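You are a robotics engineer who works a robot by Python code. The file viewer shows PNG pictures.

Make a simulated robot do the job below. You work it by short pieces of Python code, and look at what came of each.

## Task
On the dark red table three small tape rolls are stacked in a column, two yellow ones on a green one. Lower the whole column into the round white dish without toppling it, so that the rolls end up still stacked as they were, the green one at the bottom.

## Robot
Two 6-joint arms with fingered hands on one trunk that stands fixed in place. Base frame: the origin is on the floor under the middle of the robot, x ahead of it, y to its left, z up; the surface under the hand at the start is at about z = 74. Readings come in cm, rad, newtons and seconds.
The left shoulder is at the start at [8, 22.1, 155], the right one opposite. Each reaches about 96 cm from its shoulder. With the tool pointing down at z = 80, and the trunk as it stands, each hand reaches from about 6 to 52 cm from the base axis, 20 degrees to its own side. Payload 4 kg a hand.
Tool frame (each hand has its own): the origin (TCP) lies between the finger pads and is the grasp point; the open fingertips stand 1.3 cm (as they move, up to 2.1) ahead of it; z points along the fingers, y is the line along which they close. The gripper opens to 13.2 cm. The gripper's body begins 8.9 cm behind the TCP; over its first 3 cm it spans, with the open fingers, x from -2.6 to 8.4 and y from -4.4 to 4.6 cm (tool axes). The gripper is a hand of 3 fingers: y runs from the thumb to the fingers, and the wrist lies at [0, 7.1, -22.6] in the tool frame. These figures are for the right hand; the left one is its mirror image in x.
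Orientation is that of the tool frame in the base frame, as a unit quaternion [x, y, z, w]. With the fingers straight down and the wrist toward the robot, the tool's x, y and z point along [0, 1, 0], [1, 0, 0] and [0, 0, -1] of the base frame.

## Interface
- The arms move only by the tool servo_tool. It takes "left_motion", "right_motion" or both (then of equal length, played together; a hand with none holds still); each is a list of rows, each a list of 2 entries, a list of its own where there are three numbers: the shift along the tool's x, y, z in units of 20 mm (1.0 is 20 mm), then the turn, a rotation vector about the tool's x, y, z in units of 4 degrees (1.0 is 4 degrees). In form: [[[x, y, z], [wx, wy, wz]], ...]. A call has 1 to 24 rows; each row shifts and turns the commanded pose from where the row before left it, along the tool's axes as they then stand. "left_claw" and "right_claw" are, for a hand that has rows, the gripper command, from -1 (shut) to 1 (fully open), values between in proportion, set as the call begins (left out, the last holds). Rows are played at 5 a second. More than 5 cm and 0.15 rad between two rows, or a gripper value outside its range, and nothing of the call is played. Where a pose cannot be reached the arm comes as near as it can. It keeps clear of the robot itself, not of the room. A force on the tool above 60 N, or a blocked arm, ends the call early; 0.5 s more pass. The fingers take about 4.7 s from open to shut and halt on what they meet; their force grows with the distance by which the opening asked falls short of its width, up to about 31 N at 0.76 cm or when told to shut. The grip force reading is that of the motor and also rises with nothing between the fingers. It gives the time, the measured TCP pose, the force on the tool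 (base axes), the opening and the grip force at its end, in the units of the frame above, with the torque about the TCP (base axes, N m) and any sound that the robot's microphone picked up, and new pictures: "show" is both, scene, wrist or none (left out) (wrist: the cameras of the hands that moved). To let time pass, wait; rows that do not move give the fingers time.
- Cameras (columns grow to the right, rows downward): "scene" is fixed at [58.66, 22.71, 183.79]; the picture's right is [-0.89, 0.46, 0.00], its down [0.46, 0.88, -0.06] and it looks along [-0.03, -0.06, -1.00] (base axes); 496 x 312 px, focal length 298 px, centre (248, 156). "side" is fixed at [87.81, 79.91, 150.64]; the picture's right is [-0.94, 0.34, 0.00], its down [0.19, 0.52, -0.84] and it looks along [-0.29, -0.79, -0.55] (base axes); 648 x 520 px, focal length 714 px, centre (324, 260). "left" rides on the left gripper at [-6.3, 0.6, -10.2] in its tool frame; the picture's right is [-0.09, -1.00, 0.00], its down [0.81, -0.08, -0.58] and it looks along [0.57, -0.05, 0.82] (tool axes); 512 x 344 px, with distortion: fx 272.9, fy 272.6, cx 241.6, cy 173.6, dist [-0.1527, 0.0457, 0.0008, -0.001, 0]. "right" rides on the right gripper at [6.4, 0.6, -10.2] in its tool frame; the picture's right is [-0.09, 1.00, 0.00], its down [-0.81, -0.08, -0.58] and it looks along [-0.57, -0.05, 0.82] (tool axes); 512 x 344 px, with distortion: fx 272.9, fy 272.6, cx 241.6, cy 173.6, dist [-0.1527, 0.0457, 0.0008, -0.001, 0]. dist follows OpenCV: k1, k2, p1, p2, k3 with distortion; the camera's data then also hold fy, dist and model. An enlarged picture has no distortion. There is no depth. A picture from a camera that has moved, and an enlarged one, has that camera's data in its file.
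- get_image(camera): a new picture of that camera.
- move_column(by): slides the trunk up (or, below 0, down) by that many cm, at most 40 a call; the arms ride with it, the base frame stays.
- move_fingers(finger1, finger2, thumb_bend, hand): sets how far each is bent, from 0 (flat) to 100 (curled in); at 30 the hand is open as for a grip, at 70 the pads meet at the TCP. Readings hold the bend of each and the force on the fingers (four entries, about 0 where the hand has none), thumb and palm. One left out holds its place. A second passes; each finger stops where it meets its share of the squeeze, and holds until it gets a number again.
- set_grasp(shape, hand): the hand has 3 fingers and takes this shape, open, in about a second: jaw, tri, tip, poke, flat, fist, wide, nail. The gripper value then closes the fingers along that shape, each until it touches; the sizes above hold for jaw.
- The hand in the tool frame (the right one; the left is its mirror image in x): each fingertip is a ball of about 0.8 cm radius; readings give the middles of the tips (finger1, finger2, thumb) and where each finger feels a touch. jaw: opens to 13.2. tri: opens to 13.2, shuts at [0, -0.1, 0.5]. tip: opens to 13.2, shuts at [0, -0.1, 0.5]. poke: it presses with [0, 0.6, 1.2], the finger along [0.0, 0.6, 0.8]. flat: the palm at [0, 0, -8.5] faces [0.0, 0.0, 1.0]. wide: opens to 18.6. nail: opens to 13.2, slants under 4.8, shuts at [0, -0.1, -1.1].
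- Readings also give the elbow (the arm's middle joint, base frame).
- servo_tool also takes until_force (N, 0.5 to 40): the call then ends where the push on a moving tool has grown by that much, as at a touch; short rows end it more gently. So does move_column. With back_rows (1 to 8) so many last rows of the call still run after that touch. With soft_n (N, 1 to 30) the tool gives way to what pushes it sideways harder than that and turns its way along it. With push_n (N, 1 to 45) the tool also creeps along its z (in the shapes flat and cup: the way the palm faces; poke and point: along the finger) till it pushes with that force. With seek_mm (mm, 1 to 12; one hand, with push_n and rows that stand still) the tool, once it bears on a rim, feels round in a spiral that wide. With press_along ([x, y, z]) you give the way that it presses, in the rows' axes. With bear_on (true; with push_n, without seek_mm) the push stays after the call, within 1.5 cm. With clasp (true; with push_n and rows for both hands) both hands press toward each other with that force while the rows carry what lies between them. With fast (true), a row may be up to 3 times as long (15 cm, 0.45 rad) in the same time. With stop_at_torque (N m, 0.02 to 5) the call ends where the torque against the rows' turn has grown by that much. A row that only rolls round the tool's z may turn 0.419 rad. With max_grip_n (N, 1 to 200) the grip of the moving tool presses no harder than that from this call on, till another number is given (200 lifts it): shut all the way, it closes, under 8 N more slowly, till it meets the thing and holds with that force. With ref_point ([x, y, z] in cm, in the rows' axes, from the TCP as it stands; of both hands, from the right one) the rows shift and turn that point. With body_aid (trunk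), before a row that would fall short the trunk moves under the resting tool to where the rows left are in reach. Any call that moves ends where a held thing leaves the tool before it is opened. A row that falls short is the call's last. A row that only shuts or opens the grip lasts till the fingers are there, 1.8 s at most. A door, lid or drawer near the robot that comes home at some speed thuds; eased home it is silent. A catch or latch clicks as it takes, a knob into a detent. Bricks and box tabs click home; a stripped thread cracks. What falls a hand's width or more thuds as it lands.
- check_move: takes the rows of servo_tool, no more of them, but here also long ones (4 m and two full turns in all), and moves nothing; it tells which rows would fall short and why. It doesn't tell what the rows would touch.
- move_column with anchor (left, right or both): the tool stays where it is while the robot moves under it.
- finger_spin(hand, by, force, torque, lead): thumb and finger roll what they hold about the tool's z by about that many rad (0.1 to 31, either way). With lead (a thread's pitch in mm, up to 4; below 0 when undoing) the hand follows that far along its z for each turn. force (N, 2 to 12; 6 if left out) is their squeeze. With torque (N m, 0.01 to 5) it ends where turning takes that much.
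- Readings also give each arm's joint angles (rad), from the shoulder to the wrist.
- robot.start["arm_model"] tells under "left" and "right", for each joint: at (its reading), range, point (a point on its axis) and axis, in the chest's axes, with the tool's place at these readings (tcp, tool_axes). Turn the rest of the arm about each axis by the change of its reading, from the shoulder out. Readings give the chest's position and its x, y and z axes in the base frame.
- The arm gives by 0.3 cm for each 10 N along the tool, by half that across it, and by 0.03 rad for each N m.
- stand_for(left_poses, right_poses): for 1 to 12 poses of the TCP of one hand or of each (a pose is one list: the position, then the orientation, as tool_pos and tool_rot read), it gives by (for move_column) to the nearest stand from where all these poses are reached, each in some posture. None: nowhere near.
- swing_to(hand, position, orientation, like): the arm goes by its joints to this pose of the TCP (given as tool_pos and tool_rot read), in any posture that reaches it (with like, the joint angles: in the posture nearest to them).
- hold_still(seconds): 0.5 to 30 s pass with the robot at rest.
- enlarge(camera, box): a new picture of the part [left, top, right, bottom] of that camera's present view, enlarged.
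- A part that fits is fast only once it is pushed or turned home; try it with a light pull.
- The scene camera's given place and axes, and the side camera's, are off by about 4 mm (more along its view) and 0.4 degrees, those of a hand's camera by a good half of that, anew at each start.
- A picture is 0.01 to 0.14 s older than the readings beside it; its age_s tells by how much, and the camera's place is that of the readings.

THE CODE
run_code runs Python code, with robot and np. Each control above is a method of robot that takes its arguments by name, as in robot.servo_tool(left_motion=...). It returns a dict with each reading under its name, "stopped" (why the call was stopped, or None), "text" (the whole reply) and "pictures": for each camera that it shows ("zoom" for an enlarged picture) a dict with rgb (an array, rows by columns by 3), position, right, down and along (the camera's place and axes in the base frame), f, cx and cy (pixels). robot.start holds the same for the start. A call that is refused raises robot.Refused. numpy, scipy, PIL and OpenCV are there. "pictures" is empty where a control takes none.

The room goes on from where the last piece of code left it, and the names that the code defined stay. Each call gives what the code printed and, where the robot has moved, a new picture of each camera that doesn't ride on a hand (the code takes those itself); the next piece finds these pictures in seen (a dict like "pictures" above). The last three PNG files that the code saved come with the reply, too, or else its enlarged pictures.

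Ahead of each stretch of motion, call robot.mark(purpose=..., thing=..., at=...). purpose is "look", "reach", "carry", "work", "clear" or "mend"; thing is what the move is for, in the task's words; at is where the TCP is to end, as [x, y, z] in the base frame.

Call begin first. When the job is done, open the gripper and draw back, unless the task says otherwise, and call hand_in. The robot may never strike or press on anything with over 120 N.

Request:
begin()

```text
The code runs in /workdir/runs/start0.
time_s: 0.0
left_tool_pos: [44.31, 59.33, 96.13]
left_tool_rot: [0.708, 0.707, -0.001, 0.0]
left_ft_force: [0.6, 0.5, 0.4]
left_moment: [-0.01, 0.02, 0.01]
left_grip_width: 13.19
left_gripper_force: 0.2
left_shape: jaw
left_bend: [30.0, 30.0, 30.0]
left_finger forces: [0.1, 0.1, 0.0, 0.0, 0.0, 0.0]
left_fingertips: [[-1.14, 7.34, 0.53], [1.18, 7.38, 0.49], [0.02, -7.54, 0.42]]
left_joint angles: [0.714, 0.553, 0.0, 0.948, -0.485, -2.014, -0.81]
left_elbow: [25.36, 36.83, 124.73]
right_tool_pos: [62.24, -27.47, 96.27]
right_tool_rot: [0.707, 0.707, 0.0, 0.0]
right_ft_force: [0.5, 0.3, -1.0]
right_moment: [0.02, -0.01, -0.02]
right_grip_width: 13.2
right_gripper_force: 0.1
right_shape: jaw
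right_bend: [30.0, 30.0, 30.0]
right_finger forces: [0.0, 0.0, 0.0, 0.1, 0.0, 0.0]
right_fingertips: [[1.18, 7.41, 0.49], [-1.16, 7.35, 0.58], [0.02, -7.52, 0.34]]
right_joint angles: [0.087, 0.777, 0.0, 0.553, -0.063, -2.023, -0.094]
right_elbow: [36.78, -24.55, 130.72]
trunk travel left (down, up): [-80.3, 3.7]
chest position: [0.53, 0.18, 155.07]
chest axes: [[1.0, -0.0004, -0.0032], [0.0004, 1.0, -0.0008], [0.0032, 0.0008, 1.0]]
at 0 s; pictures: scene, side
```

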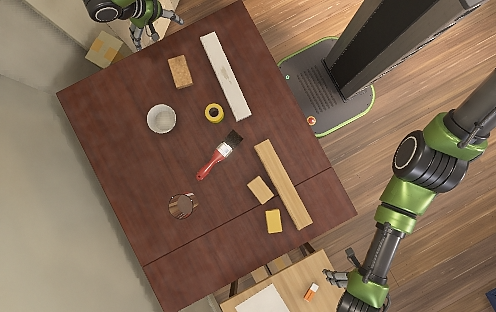

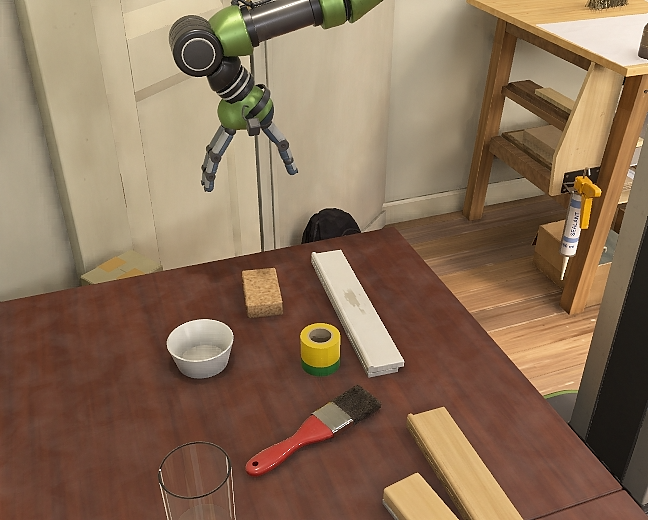

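```python
from PIL import Image
import json
print(robot.start.keys())
for k,v in robot.start['pictures'].items():
    print(k,{a:b for a,b in v.items() if a!='rgb'})
print(robot.start['arm_model'])
z1=robot.enlarge(camera='side',box=[280,305,370,385])
z2=robot.enlarge(camera='side',box=[150,305,250,395])
z3=robot.enlarge(camera='scene',box=[135,85,245,150])
for z in (z1,z2,z3):
    print(z['text']); p=z['pictures']['zoom']; print(p['rgb'].shape,{a:b for a,b in p.items() if a!='rgb'})
```

```text
dict_keys(['stopped', 'text', 'time_s', 'left_tool_pos', 'left_tool_rot', 'left_ft_force', 'left_moment', 'left_grip_width', 'left_gripper_force', 'left_shape', 'left_bend', 'left_finger forces', 'left_fingertips', 'left_joint angles', 'left_elbow', 'right_tool_pos', 'right_tool_rot', 'right_ft_force', 'right_moment', 'right_grip_width', 'right_gripper_force', 'right_shape', 'right_bend', 'right_finger forces', 'right_fingertips', 'right_joint angles', 'right_elbow', 'trunk travel left (down, up)', 'chest position', 'chest axes', 'pictures', 'arm_model'])
scene {'position': array([ 58.66,  22.71, 183.79]), 'right': array([-0.8863,  0.4631,  0.    ]), 'down': array([ 0.4622,  0.8845, -0.0631]), 'along': array([-0.0292, -0.0559, -0.998 ]), 'f': 298.2, 'cx': 248.0, 'cy': 156.0, 'age_s': 0.04}
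right {'position': array([ 62.85, -21.18, 106.5 ]), 'right': array([ 9.956e-01, -9.360e-02, -5.000e-04]), 'down': array([-0.0763, -0.8142,  0.5756]), 'along': array([-0.0543, -0.573 , -0.8177]), 'f': 272.9, 'cx': 241.6, 'cy': 173.6, 'fy': 272.6, 'dist': array([-0.1527,  0.0457,  0.0008, -0.001 ,  0.    ]), 'model': 'radial', 'age_s': 0.042}
left {'position': array([ 44.91,  53.04, 106.25]), 'right': array([-9.957e-01, -9.230e-02,  2.000e-04]), 'down': array([-0.0754,  0.8142,  0.5756]), 'along': array([-0.0533,  0.5731, -0.8177]), 'f': 272.9, 'cx': 241.6, 'cy': 173.6, 'fy': 272.6, 'dist': array([-0.1527,  0.0457,  0.0008, -0.001 ,  0.    ]), 'model': 'radial', 'age_s': 0.043}
side {'position': array([ 87.81,  79.91, 150.64]), 'right': array([-0.9398,  0.3418,  0.    ]), 'down': array([ 0.1874,  0.5153, -0.8362]), 'along': array([-0.2858, -0.7859, -0.5483]), 'f': 714.3, 'cx': 324.0, 'cy': 260.0, 'age_s': 0.031}
{'left': {'at': [0.71384, 0.55327, 0.0, 0.94806, -0.48468, -2.01428, -0.80948], 'range': [[-1.8675, 1.8675], [-1.15192, 2.16421], [0.0, 0.0], [0.03491, 2.56563], [-2.86234, 2.86234], [-2.00713, 2.00713], [-3.00197, 3.00197]], 'point': [[7.47, 21.94, 10.42], [7.5, 21.95, 0.06], [12.0, 25.83, -9.5], [24.93, 36.99, -29.79], [33.0, 43.97, -34.3], [50.54, 59.16, -35.85], [46.07, 59.18, -41.23]], 'axis': [[-0.0032, -0.0008, 1.0], [0.6547, -0.7559, 0.0015], [0.0, 0.0, 0.0], [0.6547, -0.7559, 0.0015], [-0.7542, -0.6532, 0.0665], [0.5563, -0.6896, -0.4636], [0.6386, -0.0022, 0.7696]], 'slides': [False, False, False, False, False, False, False], 'tcp': [43.6, 59.22, -58.45], 'tool_axes': [[0.0011, 1.0, 0.0019], [1.0, -0.0011, 0.0055], [0.0055, 0.0019, -1.0]]}, 'right': {'at': [0.08796, 0.77597, 0.0, 0.55275, -0.06231, -2.02231, -0.09442], 'range': [[-1.8675, 1.8675], [-1.15192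, 2.16421], [0.0, 0.0], [0.03491, 2.56563], [-2.86234, 2.86234], [-2.00713, 2.00713], [-3.00197, 3.00197]], 'point': [[7.47, -22.22, 10.38], [7.5, -22.21, 0.02], [15.38, -22.9, -7.99], [36.44, -24.74, -24.0], [46.14, -25.58, -30.27], [68.65, -27.56, -35.78], [64.18, -27.55, -41.16]], 'axis': [[0.0032, 0.0008, -1.0], [-0.0878, -0.9961, -0.0011], [0.0, 0.0, 0.0], [-0.0878, -0.9961, -0.0011], [0.9679, -0.085, -0.2366], [-0.0729, -0.9956, 0.0594], [-0.6389, 0.0009, -0.7693]], 'slides': [False, False, False, False, False, False, False], 'tcp': [61.7, -27.54, -58.37], 'tool_axes': [[0.0004, 1.0, 0.0008], [1.0, -0.0004, 0.0051], [0.0051, 0.0008, -1.0]]}}
6.50 times; it has an f, cx and cy of its own
(520, 648, 3) {'position': array([ 87.81,  79.91, 150.64]), 'right': array([-0.9398,  0.3418,  0.    ]), 'down': array([ 0.1874,  0.5153, -0.8362]), 'along': array([-0.2858, -0.7859, -0.5483]), 'f': 4643.2, 'cx': 317.5, 'cy': -292.5, 'age_s': 0.031}
5.78 times; it has an f, cx and cy of its own
(520, 648, 3) {'position': array([ 87.81,  79.91, 150.64]), 'right': array([-0.9398,  0.3418,  0.    ]), 'down': array([ 0.1874,  0.5153, -0.8362]), 'along': array([-0.2858, -0.7859, -0.5483]), 'f': 4127.3, 'cx': 1040.4, 'cy': -260.0, 'age_s': 0.031}
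4.51 times; it has an f, cx and cy of its own
(312, 496, 3) {'position': array([ 58.66,  22.71, 183.79]), 'right': array([-0.8863,  0.4631,  0.    ]), 'down': array([ 0.4622,  0.8845, -0.0631]), 'along': array([-0.0292, -0.0559, -0.998 ]), 'f': 1344.8, 'cx': 509.5, 'cy': 329.6, 'age_s': 0.04}
at 0 s; pictures: 002_zoom.png, 003_zoom.png, 004_zoom.png
```

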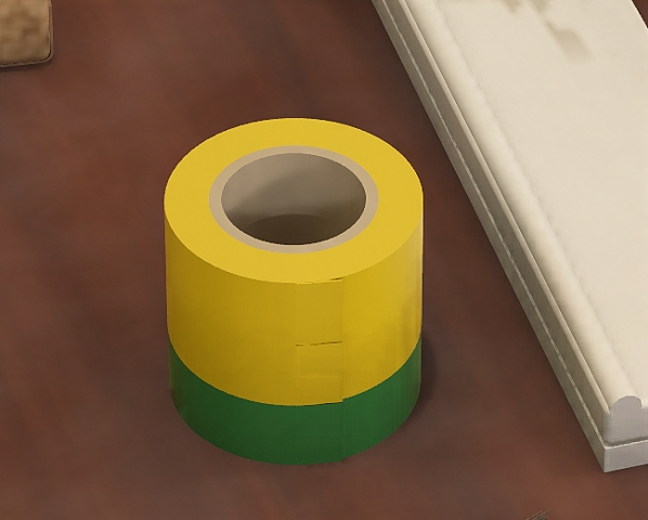

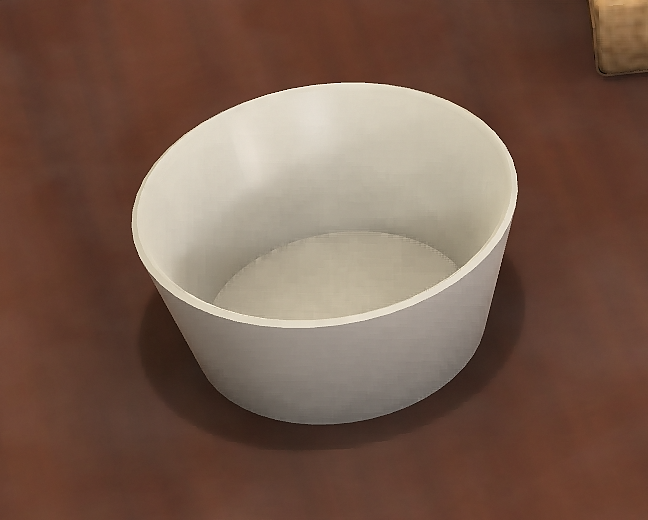

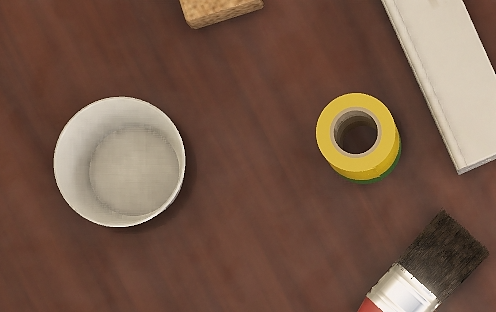

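```python
import cv2
Z1=z1['pictures']['zoom'];Z2=z2['pictures']['zoom'];Z3=z3['pictures']['zoom']
z4=robot.enlarge(camera='scene',box=[190,96,240,128]);Z4=z4['pictures']['zoom']
z5=robot.enlarge(camera='scene',box=[133,100,189,136]);Z5=z5['pictures']['zoom']
def ray(c,u,v):
    d=c['along']+c['right']*(u-c['cx'])/c['f']+c['down']*(v-c['cy'])/c.get('fy',c['f'])
    return np.array(c['position']),d/np.linalg.norm(d)
def proj(c,P):
    d=np.asarray(P,float)-c['position']
    z=d@c['along']
    x=d@c['right']/z;y=d@c['down']/z
    if 'dist' in c:
        k1,k2,p1,p2,k3=c['dist'];r2=x*x+y*y;s=1+k1*r2+k2*r2*r2
        x,y=x*s+2*p1*x*y+p2*(r2+2*x*x),y*s+p1*(r2+2*y*y)+2*p2*x*y
    return np.stack([c['cx']+c['f']*x,c['cy']+c.get('fy',c['f'])*y],-1)
def onz(c,u,v,z):
    o,d=ray(c,u,v);return o+d*(z-o[2])/d[2]
def tri(*rs):
    A=np.zeros((3,3));b=np.zeros(3)
    for o,d in rs:
        M=np.eye(3)-np.outer(d,d);A+=M;b+=M@o
    P=np.linalg.solve(A,b)
    return P,[np.linalg.norm(np.cross(P-o,d)) for o,d in rs]
print(tri(ray(Z1,294,199),ray(Z3,356,132)))
print(tri(ray(Z2,325,202),ray(Z3,119.5,162)))
Image.fromarray(Z4['rgb']).resize((992,624),Image.LANCZOS).save('a.png')
Image.fromarray(Z5['rgb']).resize((992,624),Image.LANCZOS).save('b.png')
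Image.fromarray(robot.start['pictures']['right']['rgb']).resize((1024,688),Image.LANCZOS).save('c.png')
```

```text
(array([58.81000243, -2.38626111, 79.29259187]), [np.float64(0.3071563063562312), np.float64(0.3071563063562398)])
(array([76.54882083, -9.23421755, 78.12557894]), [np.float64(0.2908788700072125), np.float64(0.2908788700072201)])
at 0 s; pictures: a.png, b.png, c.png
```

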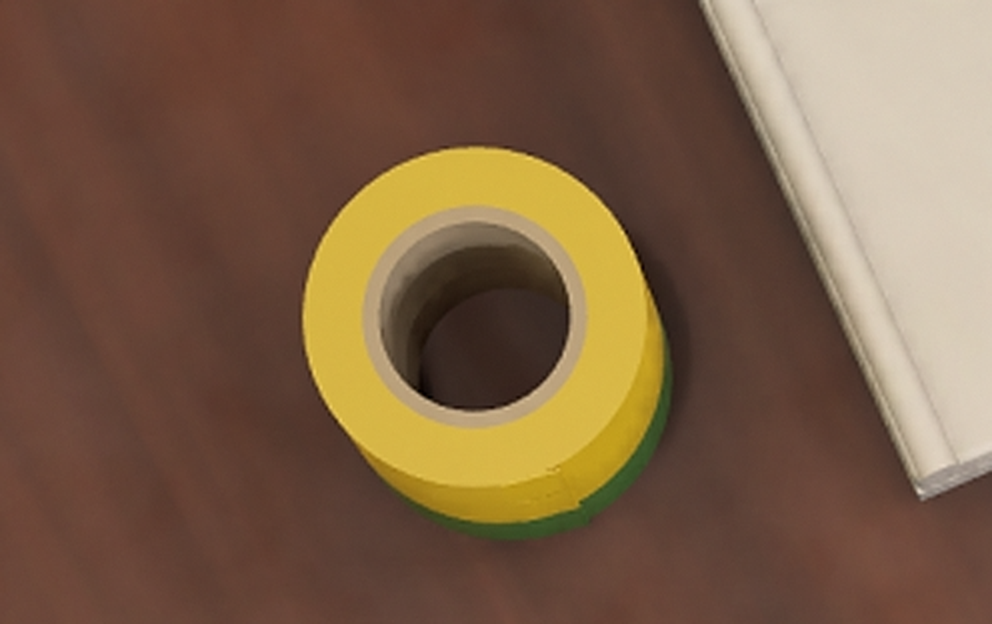

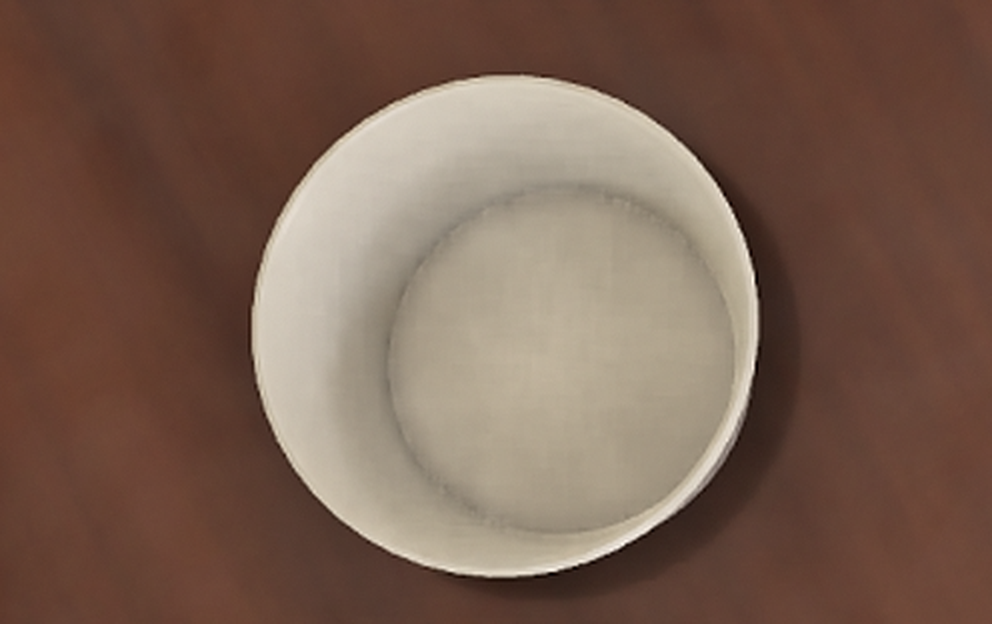

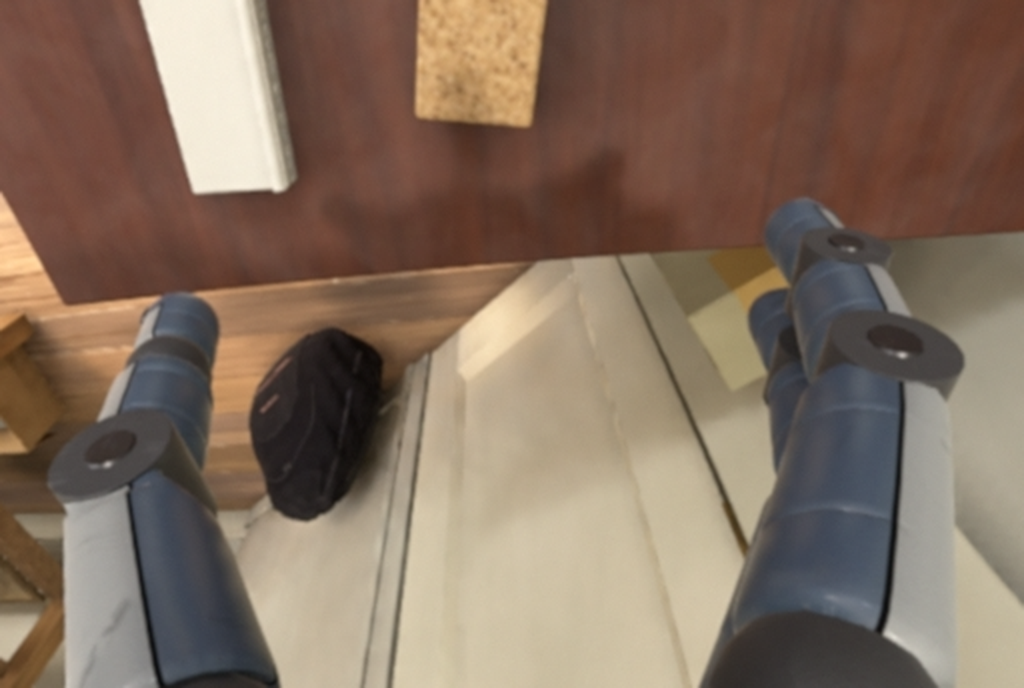

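```python
from scipy.optimize import least_squares
def circ(c,r,z,n=360):
    t=np.linspace(0,2*np.pi,n);return np.stack([c[0]+r*np.cos(t),c[1]+r*np.sin(t),np.full(n,z)],1)
def fitcirc(cam,pts,z):
    P=np.array([onz(cam,u,v,z)[:2] for u,v in pts])
    r=least_squares(lambda p:np.linalg.norm(P-p[:2],axis=1)-p[2],[*P.mean(0),3])
    return r.x,np.abs(r.fun).max()
# column
for z in (78.5,79.3,80):
    print(z,fitcirc(Z1,[(164,200),(424,200),(294,118),(294,283)],z),fitcirc(Z4,np.array([(303,318),(647,314),(475,146),(475,487)])/2,z))
    print('  hole',fitcirc(Z1,[(221,199),(366,199),(294,153),(294,245)],z))
c,_=fitcirc(Z1,[(164,200),(424,200),(294,118),(294,283)],79.3)
for z in np.arange(73,78,0.2):
    print(round(z,1),proj(Z1,circ(c,c[2],z))[:,1].max().round(1),end='; ')
print()
for z in (77.5,78.1,78.7):
    print(z,fitcirc(Z2,[(132,222),(518,183),(350,82),(295,328),(200,121),(450,105),(450,285),(180,296)],z),fitcirc(Z5,np.array([(251,328),(759,322),(508,74),(502,577)])/2,z))
for z in (73.5,74,74.5):
    print('floor',z,fitcirc(Z5,np.array([(389,362),(565,184),(560,535),(735,355)])/2,z),fitcirc(Z2,[(214,303),(260,259),(310,238),(370,232),(420,243),(457,266)],z), 'outer',fitcirc(Z2,[(212,388),(250,412),(310,424),(380,416),(440,390),(478,348)],z))
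```

```text
78.5 (array([58.21419254, -3.15066678,  3.16542983]), np.float64(0.005999948728093063)) (array([59.11009047, -2.70694173,  3.15349706]), np.float64(0.0040646598156053315))
  hole (array([58.22354462, -3.16118712,  1.76578314]), np.float64(0.003271004249455256))
79.3 (array([58.54239667, -2.22956152,  3.13032665]), np.float64(0.005933411994559101)) (array([59.10667065, -2.51382222,  3.12953659]), np.float64(0.004033776276218148))
  hole (array([58.55164504, -2.23996519,  1.7462014 ]), np.float64(0.003234730277259068))
80 (array([58.82957528, -1.42359442,  3.09961136]), np.float64(0.005875192359705128)) (array([59.10367832, -2.34484264,  3.10857118]), np.float64(0.004006753116325257))
  hole (array([58.83873291, -1.43389601,  1.72906738]), np.float64(0.003202990544841633))
73.0 482.0; 73.2 475.9; 73.4 469.7; 73.6 463.6; 73.8 457.4; 74.0 451.2; 74.2 445.0; 74.4 438.8; 74.6 432.6; 74.8 426.4; 75.0 420.1; 75.2 413.9; 75.4 407.6; 75.6 401.3; 75.8 395.1; 76.0 388.8; 76.2 382.4; 76.4 376.1; 76.6 369.8; 76.8 363.4; 77.0 357.0; 77.2 350.7; 77.4 344.3; 77.6 337.9; 77.8 331.5; 
77.5 (array([76.18495161, -9.90148054,  5.25994917]), np.float64(0.10962099278222137)) (array([76.91556851, -9.57032067,  5.2743673 ]), np.float64(0.00045921729258058264))
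78.1 (array([76.28031706, -9.16471696,  5.21679946]), np.float64(0.10872172300048266)) (array([76.81251703, -9.3881004 ,  5.24459385]), np.float64(0.0004566250377733283))
78.7 (array([76.37568251, -8.42795338,  5.17364976]), np.float64(0.10782245308126637)) (array([76.70946556, -9.20588013,  5.21482039]), np.float64(0.00045403278915667755))
floor 73.5 (array([76.84889748, -9.54677284,  3.77091284]), np.float64(0.04535830594135959)) (array([76.17509218, -9.53408291,  3.73017608]), np.float64(0.027832137208091634)) outer (array([76.24459648, -9.31723679,  4.11736117]), np.float64(0.03417787398995742))
floor 74 (array([76.76643807, -9.40053667,  3.7538174 ]), np.float64(0.04515267398036338)) (array([76.25050641, -8.95433127,  3.70599812]), np.float64(0.02765173705005841)) outer (array([76.31956021, -8.73889068,  4.09067358]), np.float64(0.03395634257547897))
floor 74.5 (array([76.68397865, -9.25430051,  3.73672195]), np.float64(0.044947041948761424)) (array([76.32592064, -8.37457963,  3.68182016]), np.float64(0.02747133693095094)) outer (array([76.39452393, -8.16054458,  4.06398599]), np.float64(0.03373481112096055))
at 0 s; pictures: none, as the robot has not moved
```

```python
h1=robot.enlarge(camera='side',box=[185,90,315,200])
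h2=robot.enlarge(camera='scene',box=[115,0,195,55])
h3=robot.enlarge(camera='scene',box=[310,245,400,305])
```

```text
at 0 s; pictures: 007_zoom.png, 008_zoom.png, 009_zoom.png
```

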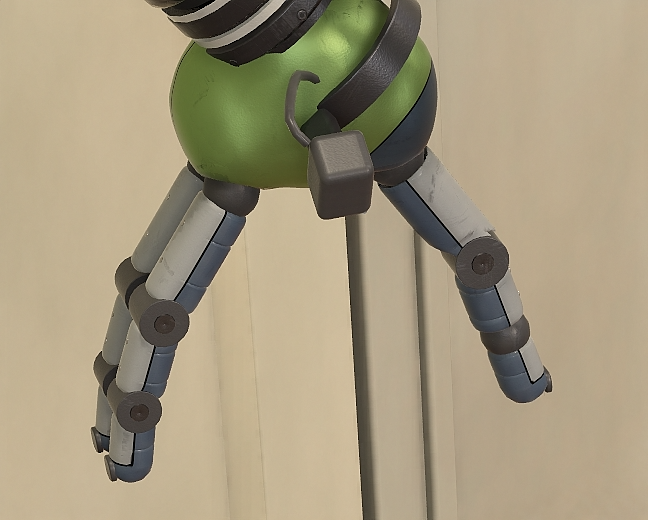

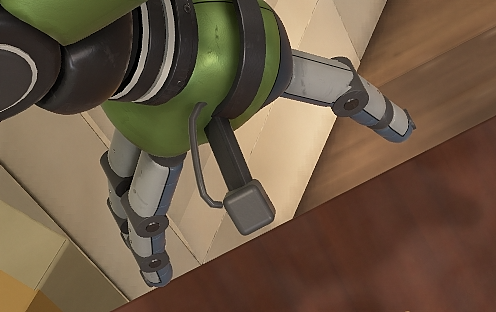

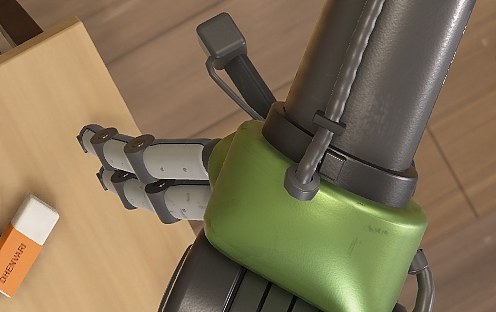

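```python
from scipy.spatial.transform import Rotation as Rot
S=robot.start
Rr=Rot.from_quat(S['right_tool_rot']).as_matrix();pr=np.array(S['right_tool_pos'])
H1=h1['pictures']['zoom']
def ontoolx(c,u,v,x,R=Rr,p=pr):
    o,d=ray(c,u,v);o=R.T@(o-p);d=R.T@d
    return (o+d*(x-o[0])/d[0]).round(2)
for n,(u,v,x) in dict(f1base=(231,190,1.2),f1j2=(163,324,2.2),f1j3=(139,412,2.1),f1tip=(133,462,1.2),f1nail=(110,467,1.2),tbase=(400,160,0),tj2=(483,264,1.0),tj3=(505,333,0),ttip=(521,379,0),tnail=(549,380,0)).items():
    print(n,ontoolx(H1,u,v,x))
for t in S['right_fingertips']:
    print(t,proj(H1,pr+Rr@np.array(t)), proj(h2['pictures']['zoom'],pr+Rr@np.array(t)))
print(H1['f']/((pr-H1['position'])@H1['along']))
w1=robot.enlarge(camera='right',box=[0,120,200,344])
w2=robot.enlarge(camera='right',box=[330,80,512,344])
h4=robot.enlarge(camera='side',box=[195,120,305,198])
```

```text
f1base [ 1.2   2.98 -8.84]
f1j2 [ 2.2   5.91 -4.77]
f1j3 [ 2.1   7.   -1.56]
f1tip [1.2  7.22 0.78]
f1nail [1.2  8.05 0.83]
tbase [-0.   -3.32 -8.57]
tj2 [ 1.   -5.91 -4.67]
tj3 [ 0.   -6.95 -1.37]
ttip [ 0.   -7.51  0.57]
tnail [ 0.   -8.59  0.79]
[1.18, 7.41, 0.49] [126.80659817 455.07765243] [167.64756494 271.78973298]
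[-1.16, 7.35, 0.58] [114.63653006 428.62167987] [149.87279789 234.18207155]
[0.02, -7.52, 0.34] [521.14769002 373.3999048 ] [407.05721941 125.97730127]
27.791375545033034
at 0 s; pictures: 010_zoom.png, 011_zoom.png, 012_zoom.png
```

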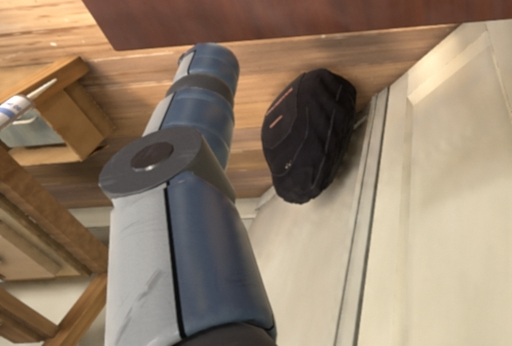

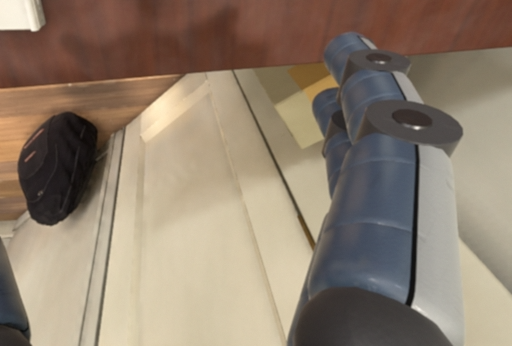

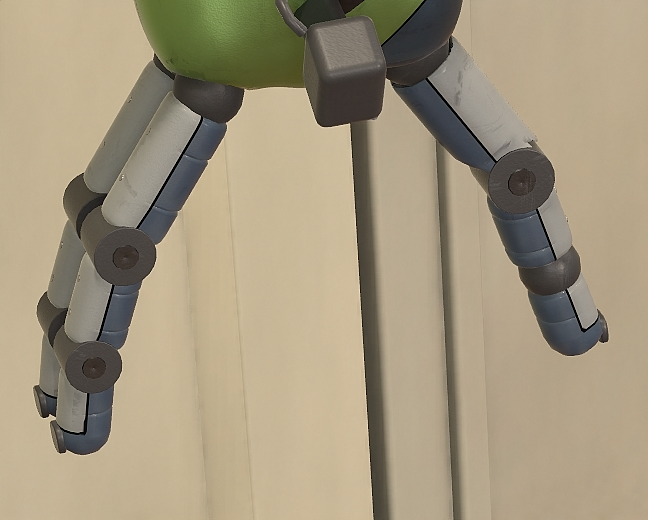

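```python
def Rdown(yaw):
    # yaw (deg): direction of tool y in the base xy plane
    a=np.radians(yaw);y=np.array([np.cos(a),np.sin(a),0]);z=np.array([0,0,-1.]);x=np.cross(y,z)
    return np.stack([x,y,z],1)
def quat(R):return Rot.from_matrix(R).as_quat().tolist()
for yaw in (0,-60,-90,-110,-130,-150,-170,170,150,120,90):
    q=quat(Rdown(yaw))
    r=robot.stand_for(right_poses=[[58.8,-2.4,76]+q,[58.8,-2.4,86]+q,[76.5,-9.2,84]+q,[76.5,-9.2,77]+q])
    print(yaw,r['text'])
sc=S['pictures']['scene']
im=Image.fromarray(sc['rgb']).resize((1488,936),Image.LANCZOS)
from PIL import ImageDraw
d=ImageDraw.Draw(im)
for z,col in ((96,'red'),(74,'blue'),(50,'green')):
    for dx in (-8.4,0,8.2):
        u,v=proj(sc,[44.31+dx,59.33,z])*3;d.ellipse([u-4,v-4,u+4,v+4],fill=col)
im.save('a.png')
Image.fromarray(S['pictures']['left']['rgb']).resize((1024,688),Image.LANCZOS).save('b.png')
```

```text
0 by: None
-60 by: None
-90 by: None
-110 by: -40.0
-130 by: -50.0
-150 by: -30.0
-170 by: None
170 by: -50.0
150 by: -40.0
120 by: None
90 by: None
at 0 s; pictures: scene, side, a.png, b.png
```

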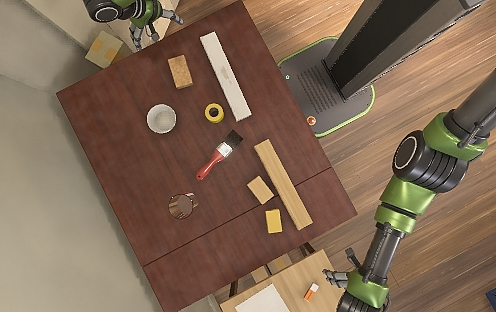

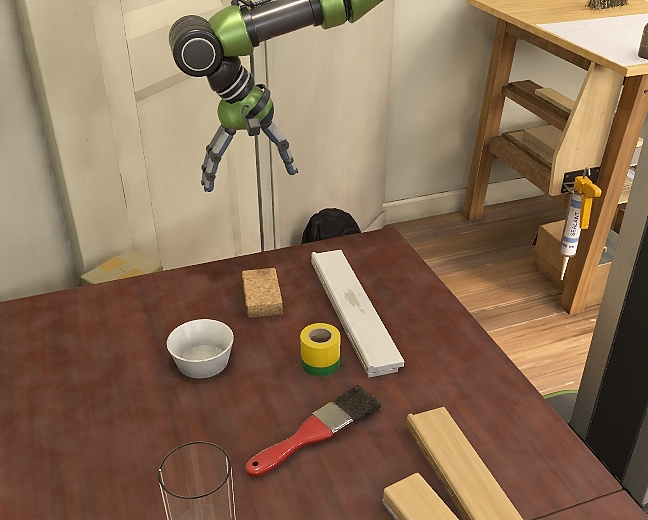

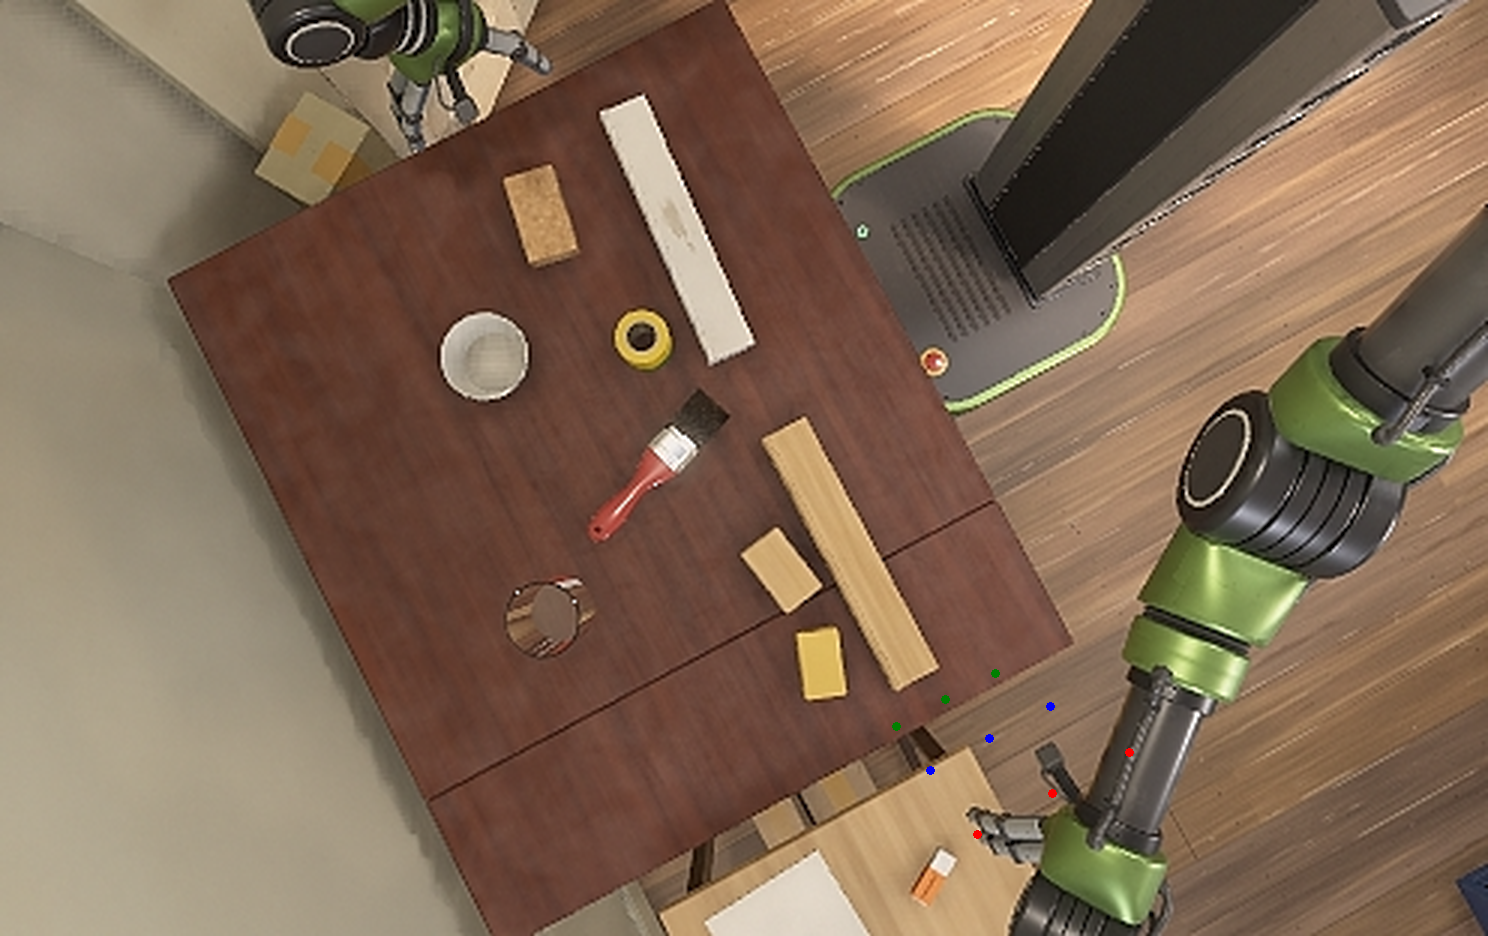

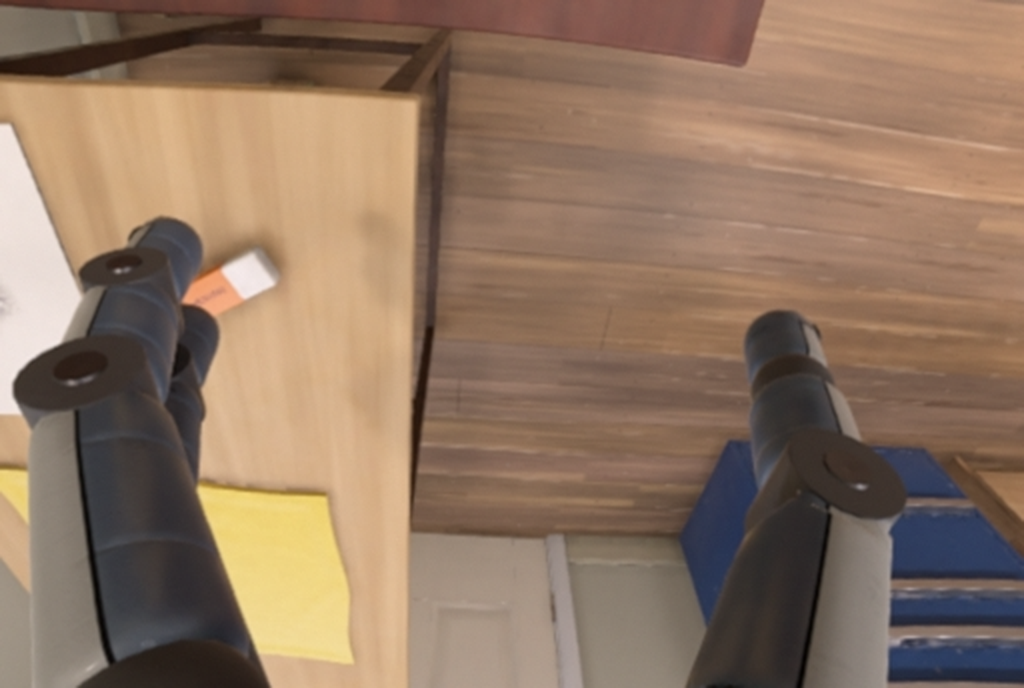

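```python
AM=S['arm_model'];CH=np.array(S['chest position']);CA=np.array(S['chest axes']).T
def fk(side,q,dz=0,pts=False):
    m=AM[side];R=np.eye(3);t=np.zeros(3);P=[]
    for i in range(7):
        a=np.array(m['axis'][i]);p=np.array(m['point'][i]);P.append(CH+[0,0,dz]+CA@(R@p+t))
        if np.linalg.norm(a)<.5:continue
        Ri=Rot.from_rotvec(a/np.linalg.norm(a)*(q[i]-m['at'][i])).as_matrix()
        t=R@(p-Ri@p)+t;R=R@Ri
    pos=CH+[0,0,dz]+CA@(R@np.array(m['tcp'])+t);Rt=CA@R@np.array(m['tool_axes']).T
    return (pos,Rt,np.array(P)) if pts else (pos,Rt)
IDX=[0,1,3,4,5,6]
def ik(side,p,R,dz,q0):
    m=AM[side];lo=np.array(m['range'])[IDX,0];hi=np.array(m['range'])[IDX,1]
    def full(x):
        q=np.zeros(7);q[IDX]=x;return q
    def f(x):
        a,b=fk(side,full(x),dz);return np.r_[a-p,20*Rot.from_matrix(b@R.T).as_rotvec()]
    r=least_squares(f,np.clip(np.array(q0)[IDX],lo+1e-4,hi-1e-4),bounds=(lo,hi))
    return full(r.x),np.linalg.norm(r.fun)
np.set_printoptions(precision=2,suppress=True,linewidth=160)
print(fk('right',S['right_joint angles']))
for dz in (-20,-24,-28,-32,-40):
    for yaw in (-90,-110,-130,-150,-170,170,150,130):
        out=[]
        for p in ([58.8,-2.4,76],[76.5,-9.2,78]):
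            s=1 if yaw<0 else -1
            best=None
            for q0 in ([0,.3,0,.8,1.*s,-1,2*s],[0,.3,0,.8,-1.*s,-1,2*s],[0,.3,0,.8,1.*s,-1,-2*s],[0,.3,0,.8,-1.*s,-1,-2*s]):
                q,e=ik('right',np.array(p),Rdown(yaw),dz,q0)
                if best is None or e<best[1]-1e-3:best=(q,e)
            out.append(f'{best[0][IDX]} e={best[1]:.2f}')
        print(dz,yaw,*out)
for dz in (-5,-10,-20,-28):
    print('left',dz,ik('left',np.array(S['left_tool_pos']),Rdown(0),dz,S['left_joint angles']))
```

```text
(array([ 62.09, -27.4 ,  96.59]), array([[ 0.,  1.,  0.],
       [ 1., -0., -0.],
       [-0.,  0., -1.]]))
-20 -90 [-0.24  0.4   1.18  0.68 -1.42  1.76] e=0.00 [-0.09  0.99  0.21 -2.38  1.12 -1.8 ] e=3.37
-20 -110 [-0.26  0.33  1.28  0.59 -1.23  2.09] e=0.00 [-0.1   0.98  0.21 -2.36  0.94 -1.52] e=1.95
-20 -130 [-0.3   0.28  1.36  0.41 -1.06  2.47] e=0.00 [-0.12  0.97  0.21  0.7  -0.74  1.96] e=0.70
-20 -150 [-0.35  0.25  1.39  0.14 -0.96  2.92] e=0.00 [-0.15  0.89  0.37  0.41 -0.64  2.52] e=0.00
-20 -170 [-0.4   0.26  1.39 -0.17 -0.97 -2.87] e=0.00 [-0.2   1.05  0.03 -0.12 -0.4  -3.  ] e=0.72
-20 170 [-0.44  0.28  1.35 -0.44 -1.08 -2.42] e=0.00 [-0.22  0.9   0.35 -0.43 -0.64 -2.48] e=0.00
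-20 150 [-0.48  0.34  1.27 -0.61 -1.25 -2.05] e=0.00 [-0.26  0.97  0.21 -0.71 -0.75 -1.94] e=0.76
-20 130 [-0.5   0.41  1.17 -0.69 -1.45 -1.73] e=0.00 [-0.27  0.98  0.21  2.36  0.95  1.54] e=2.03
-24 -90 [-0.24  0.39  1.31  0.68 -1.52  1.84] e=0.00 [-0.09  1.04  0.21 -2.4   1.2  -1.75] e=2.13
-24 -110 [-0.26  0.33  1.4   0.57 -1.33  2.16] e=0.00 [-0.1   1.04  0.21  0.74 -1.02  1.68] e=0.66
-24 -130 [-0.3   0.28  1.47  0.39 -1.17  2.52] e=0.00 [-0.12  0.88  0.52  0.58 -0.94  2.15] e=0.00
-24 -150 [-0.35  0.26  1.51  0.13 -1.08  2.94] e=0.00 [-0.15  0.79  0.69  0.32 -0.84  2.63] e=0.00
-24 -170 [-0.4   0.26  1.5  -0.16 -1.08 -2.89] e=0.00 [-0.21  0.77  0.72 -0.12 -0.8  -3.  ] e=1.43
-24 170 [-0.44  0.29  1.47 -0.41 -1.18 -2.48] e=0.00 [-0.22  0.79  0.68 -0.34 -0.85 -2.6 ] e=0.00
-24 150 [-0.48  0.34  1.39 -0.59 -1.35 -2.12] e=0.00 [-0.26  0.89  0.5  -0.59 -0.95 -2.12] e=0.00
-24 130 [-0.5   0.4   1.29 -0.68 -1.54 -1.81] e=0.00 [-0.28  1.04  0.21 -0.75 -1.03 -1.66] e=0.74
-28 -90 [-0.24  0.4   1.41  0.67 -1.6   1.91] e=0.00 [-0.09  1.1   0.21 -2.42  1.28 -1.69] e=1.06
-28 -110 [-0.26  0.34  1.5   0.56 -1.42  2.22] e=0.00 [-0.09  0.96  0.48  0.68 -1.19  1.83] e=0.00
-28 -130 [-0.3   0.3   1.57  0.37 -1.27  2.57] e=0.00 [-0.12  0.83  0.74  0.52 -1.08  2.25] e=0.00
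-28 -150 [-0.35  0.27  1.6   0.12 -1.19  2.96] e=0.00 [-0.15  0.76  0.86  0.29 -0.98  2.68] e=0.00
-28 -170 [-0.4   0.27  1.6  -0.15 -1.19 -2.91] e=0.00 [-0.21  0.75  0.88 -0.11 -0.93 -3.  ] e=1.69
-28 170 [-0.44  0.3   1.56 -0.4  -1.29 -2.52] e=0.00 [-0.22  0.77  0.85 -0.31 -0.98 -2.66] e=0.00
-28 150 [-0.48  0.35  1.49 -0.58 -1.44 -2.18] e=0.00 [-0.26  0.83  0.73 -0.54 -1.09 -2.22] e=0.00
-28 130 [-0.5   0.41  1.4  -0.68 -1.63 -1.88] e=0.00 [-0.28  0.98  0.45 -0.68 -1.19 -1.81] e=0.00
-32 -90 [-0.24  0.42  1.5   0.68 -1.69  1.98] e=0.00 [-0.08  1.15  0.21 -2.43  1.35 -1.64] e=0.14
-32 -110 [-0.26  0.36  1.59  0.56 -1.51  2.28] e=0.00 [-0.09  0.92  0.69  0.64 -1.32  1.94] e=0.00
-32 -130 [-0.3   0.32  1.65  0.36 -1.37  2.61] e=0.00 [-0.12  0.82  0.87  0.5  -1.19  2.32] e=0.00
-32 -150 [-0.35  0.3   1.69  0.12 -1.29  2.97] e=0.00 [-0.15  0.76  0.97  0.27 -1.09  2.72] e=0.00
-32 -170 [-0.4   0.3   1.68 -0.15 -1.3  -2.93] e=0.00 [-0.21  0.75  1.   -0.11 -1.05 -3.  ] e=1.90
-32 170 [-0.44  0.32  1.65 -0.39 -1.39 -2.57] e=0.00 [-0.22  0.77  0.97 -0.29 -1.09 -2.7 ] e=0.00
-32 150 [-0.48  0.37  1.58 -0.57 -1.53 -2.24] e=0.00 [-0.26  0.82  0.87 -0.51 -1.2  -2.29] e=0.00
-32 130 [-0.5   0.43  1.48 -0.69 -1.71 -1.94] e=0.00 [-0.28  0.92  0.67 -0.65 -1.33 -1.92] e=0.00
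-40 -90 [-0.24  0.5   1.63  0.7  -1.84  2.11] e=0.00 [-0.08  1.04  0.67  0.7  -1.62  1.73] e=0.00
-40 -110 [-0.26  0.44  1.71  0.56 -1.69  2.38] e=0.00 [-0.09  0.93  0.9   0.62 -1.5   2.07] e=0.00
-40 -130 [-0.3   0.4   1.78  0.36 -1.57  2.68] e=0.00 [-0.12  0.85  1.04  0.47 -1.37  2.41] e=0.00
-40 -150 [-0.35  0.38  1.81  0.11 -1.5   3.  ] e=0.00 [-0.15  0.81  1.13  0.25 -1.28  2.78] e=0.00
-40 -170 [-0.4   0.38  1.81 -0.14 -1.51 -2.96] e=0.00 [-0.21  0.79  1.15 -0.09 -1.25 -3.  ] e=2.25
-40 170 [-0.44  0.41  1.77 -0.38 -1.58 -2.65] e=0.00 [-0.22  0.81  1.12 -0.26 -1.28 -2.75] e=0.00
-40 150 [-0.48  0.45  1.71 -0.58 -1.7  -2.35] e=0.00 [-0.26  0.86  1.04 -0.48 -1.38 -2.39] e=0.00
-40 130 [-0.5   0.5   1.61 -0.72 -1.86 -2.08] e=0.00 [-0.28  0.93  0.89 -0.63 -1.5  -2.05] e=0.00
left -5 (array([ 0.72,  0.55,  0.  ,  1.04, -0.51, -2.01, -0.9 ]), np.float64(3.2713610877546273))
left -10 (array([ 0.73,  0.46,  0.  ,  1.29, -0.56, -2.01, -1.02]), np.float64(6.204390664841576))
left -20 (array([ 0.71,  0.39,  0.  ,  1.65, -0.7 , -2.01, -1.22]), np.float64(10.804277942135515))
left -28 (array([ 0.67,  0.42,  0.  ,  1.81, -0.88, -2.01, -1.41]), np.float64(13.732903170734051))
at 0 s; pictures: none, as the robot has not moved
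```

```python
def rayd(c,u,v):
    if 'dist' in c:
        K=np.array([[c['f'],0,c['cx']],[0,c['fy'],c['cy']],[0,0,1]])
        x,y=cv2.undistortPoints(np.array([[[u,v]]],float),K,np.array(c['dist']))[0,0]
        d=c['along']+c['right']*x+c['down']*y
        return np.array(c['position']),d/np.linalg.norm(d)
    return ray(c,u,v)
L0=S['pictures']['left'];R0=S['pictures']['right'];sd=S['pictures']['side']
print('wood corner',tri(ray(sc,970/3,748/3),rayd(L0,210,48)))
print('red corner',tri(ray(sc,1073/3,641/3),rayd(L0,373,33)))
print('red corner R',tri(ray(sd,396,227),rayd(R0,32,152)))
print('board',onz(sc,710/3,363/3,74.5),onz(sc,600/3,113/3,75))
def prof(n,ramp=4):
    v=np.minimum(1,np.minimum(np.arange(n)+.7,n-np.arange(n)-.3)/ramp);return np.cumsum(v)/v.sum()
def rows_from(p0,R0,poses):
    rows=[];p=np.array(p0,float);R=R0
    for p1,R1 in poses:
        rows.append([(R.T@(p1-p)/2).tolist(),(np.degrees(Rot.from_matrix(R.T@R1).as_rotvec())/4).tolist()]);p=np.array(p1,float);R=R1
    return rows
def line(p0,R0,p1,R1,n,ramp=4):
    w=Rot.from_matrix(R0.T@R1).as_rotvec();p0=np.array(p0,float);p1=np.array(p1,float)
    return [(p0+s*(p1-p0),R0@Rot.from_rotvec(s*w).as_matrix()) for s in prof(n,ramp)]
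def pose(r,side='right'):return np.array(r[side+'_tool_pos']),Rot.from_quat(r[side+'_tool_rot']).as_matrix()
RG=Rdown(160)
PR=line(*pose(S),[58.8,-2.4,90],RG,24)
rowsR=rows_from(*pose(S),PR)
pl,Rl=pose(S,'left')
Rl1=Rot.from_rotvec(np.radians(25)*np.array([0.655,-0.756,0])).as_matrix()@Rl
PL=line(pl,Rl,pl+[4,3.5,14],Rl1,24)
rowsL=rows_from(pl,Rl,PL)
for side,P in (('right',PR),('left',PL)):
    q=S[side+'_joint angles']
    for i,(p,R) in enumerate(P):
        q,e=ik(side,p,R,0,q)
        if i%3==2:print(side,i,q,round(e,2))
print(robot.check_move(right_motion=rowsR,left_motion=rowsL)['text'])
print([ (PL[-1][0]+Rl1@np.array(t)) for t in S['left_fingertips']])
for dz in (-21,-23,-25):
    print(dz,ik('right',np.array([76.6,-9.3,76.]),RG,dz,[-.24,.8,0,.6,-.45,-.9,-2.4]))
```

```text
wood corner (array([47.46, 57.99, 77.92]), [np.float64(0.14538750729806557), np.float64(0.1453875072980646)])
red corner (array([28.55, 55.01, 70.44]), [np.float64(0.3693356191006588), np.float64(0.3693356191006473)])
red corner R (array([ 28.98, -37.44,  73.37]), [np.float64(0.14431056162273698), np.float64(0.14431056162272865)])
board [53.17  3.15 74.5 ] [ 50.84 -31.12  75.  ]
right 2 [ 0.04  0.78  0.    0.53 -0.15 -1.99 -0.23] 0.0
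right 5 [-0.06  0.7   0.    0.65 -0.35 -1.96 -0.54] 0.0
right 8 [-0.16  0.62  0.    0.77 -0.51 -1.86 -0.85] 0.0
right 11 [-0.26  0.53  0.    0.88 -0.63 -1.72 -1.14] 0.0
right 14 [-0.34  0.46  0.    0.98 -0.69 -1.53 -1.41] 0.0
right 17 [-0.4   0.39  0.    1.05 -0.7  -1.32 -1.68] 0.0
right 20 [-0.45  0.35  0.    1.09 -0.64 -1.09 -1.97] 0.0
right 23 [-0.46  0.34  0.    1.1  -0.59 -1.   -2.11] 0.0
left 2 [ 0.71  0.55  0.    0.97 -0.48 -2.01 -0.8 ] 0.18
left 5 [ 0.71  0.52  0.    1.08 -0.49 -2.01 -0.82] 0.71
left 8 [ 0.71  0.48  0.    1.2  -0.49 -2.01 -0.83] 1.03
left 11 [ 0.71  0.46  0.    1.3  -0.49 -2.01 -0.84] 1.18
left 14 [ 0.71  0.44  0.    1.39 -0.49 -2.01 -0.84] 1.21
left 17 [ 0.71  0.43  0.    1.46 -0.49 -2.01 -0.84] 1.15
left 20 [ 0.71  0.42  0.    1.52 -0.49 -2.01 -0.83] 1.03
left 23 [ 0.71  0.42  0.    1.55 -0.49 -2.01 -0.83] 0.96
left hand would fall short: row 3, 5, 7, 9, 12, 16 (row 3: joint 5 at its end (1 is at the shoulder); short by 0.6 cm and 0.017 rad; no clear posture reaches the last pose from here; it does with the tool turned by [0.244, -0.017, 0.087] rad about the base axes; with body_aid the robot looks for a place from which the rows are in reach)
left fingertips at the last pose, as now bent (base frame): [[55.3, 61.4, 111.9], [55.1, 63.7, 112.6], [41.1, 63.2, 107.6]]
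right fingertips at the last pose, as now bent (base frame): [[51.3, -1.0, 89.6], [52.1, 1.3, 89.6], [65.7, -5.0, 89.7]]
[array([ 55.48,  61.53, 111.67]), array([ 55.4 ,  63.75, 112.36]), array([ 41.3 ,  63.32, 107.36])]
-21 (array([-0.24,  0.96,  0.  ,  0.21, -0.63, -0.64, -2.14]), np.float64(0.6754435855791951))
-23 (array([-0.24,  0.95,  0.  ,  0.3 , -0.57, -0.72, -2.21]), np.float64(1.4311520226770684e-12))
-25 (array([-0.24,  0.85,  0.  ,  0.54, -0.5 , -0.85, -2.33]), np.float64(1.7604159055257468e-12))
at 0 s; pictures: scene, side
```

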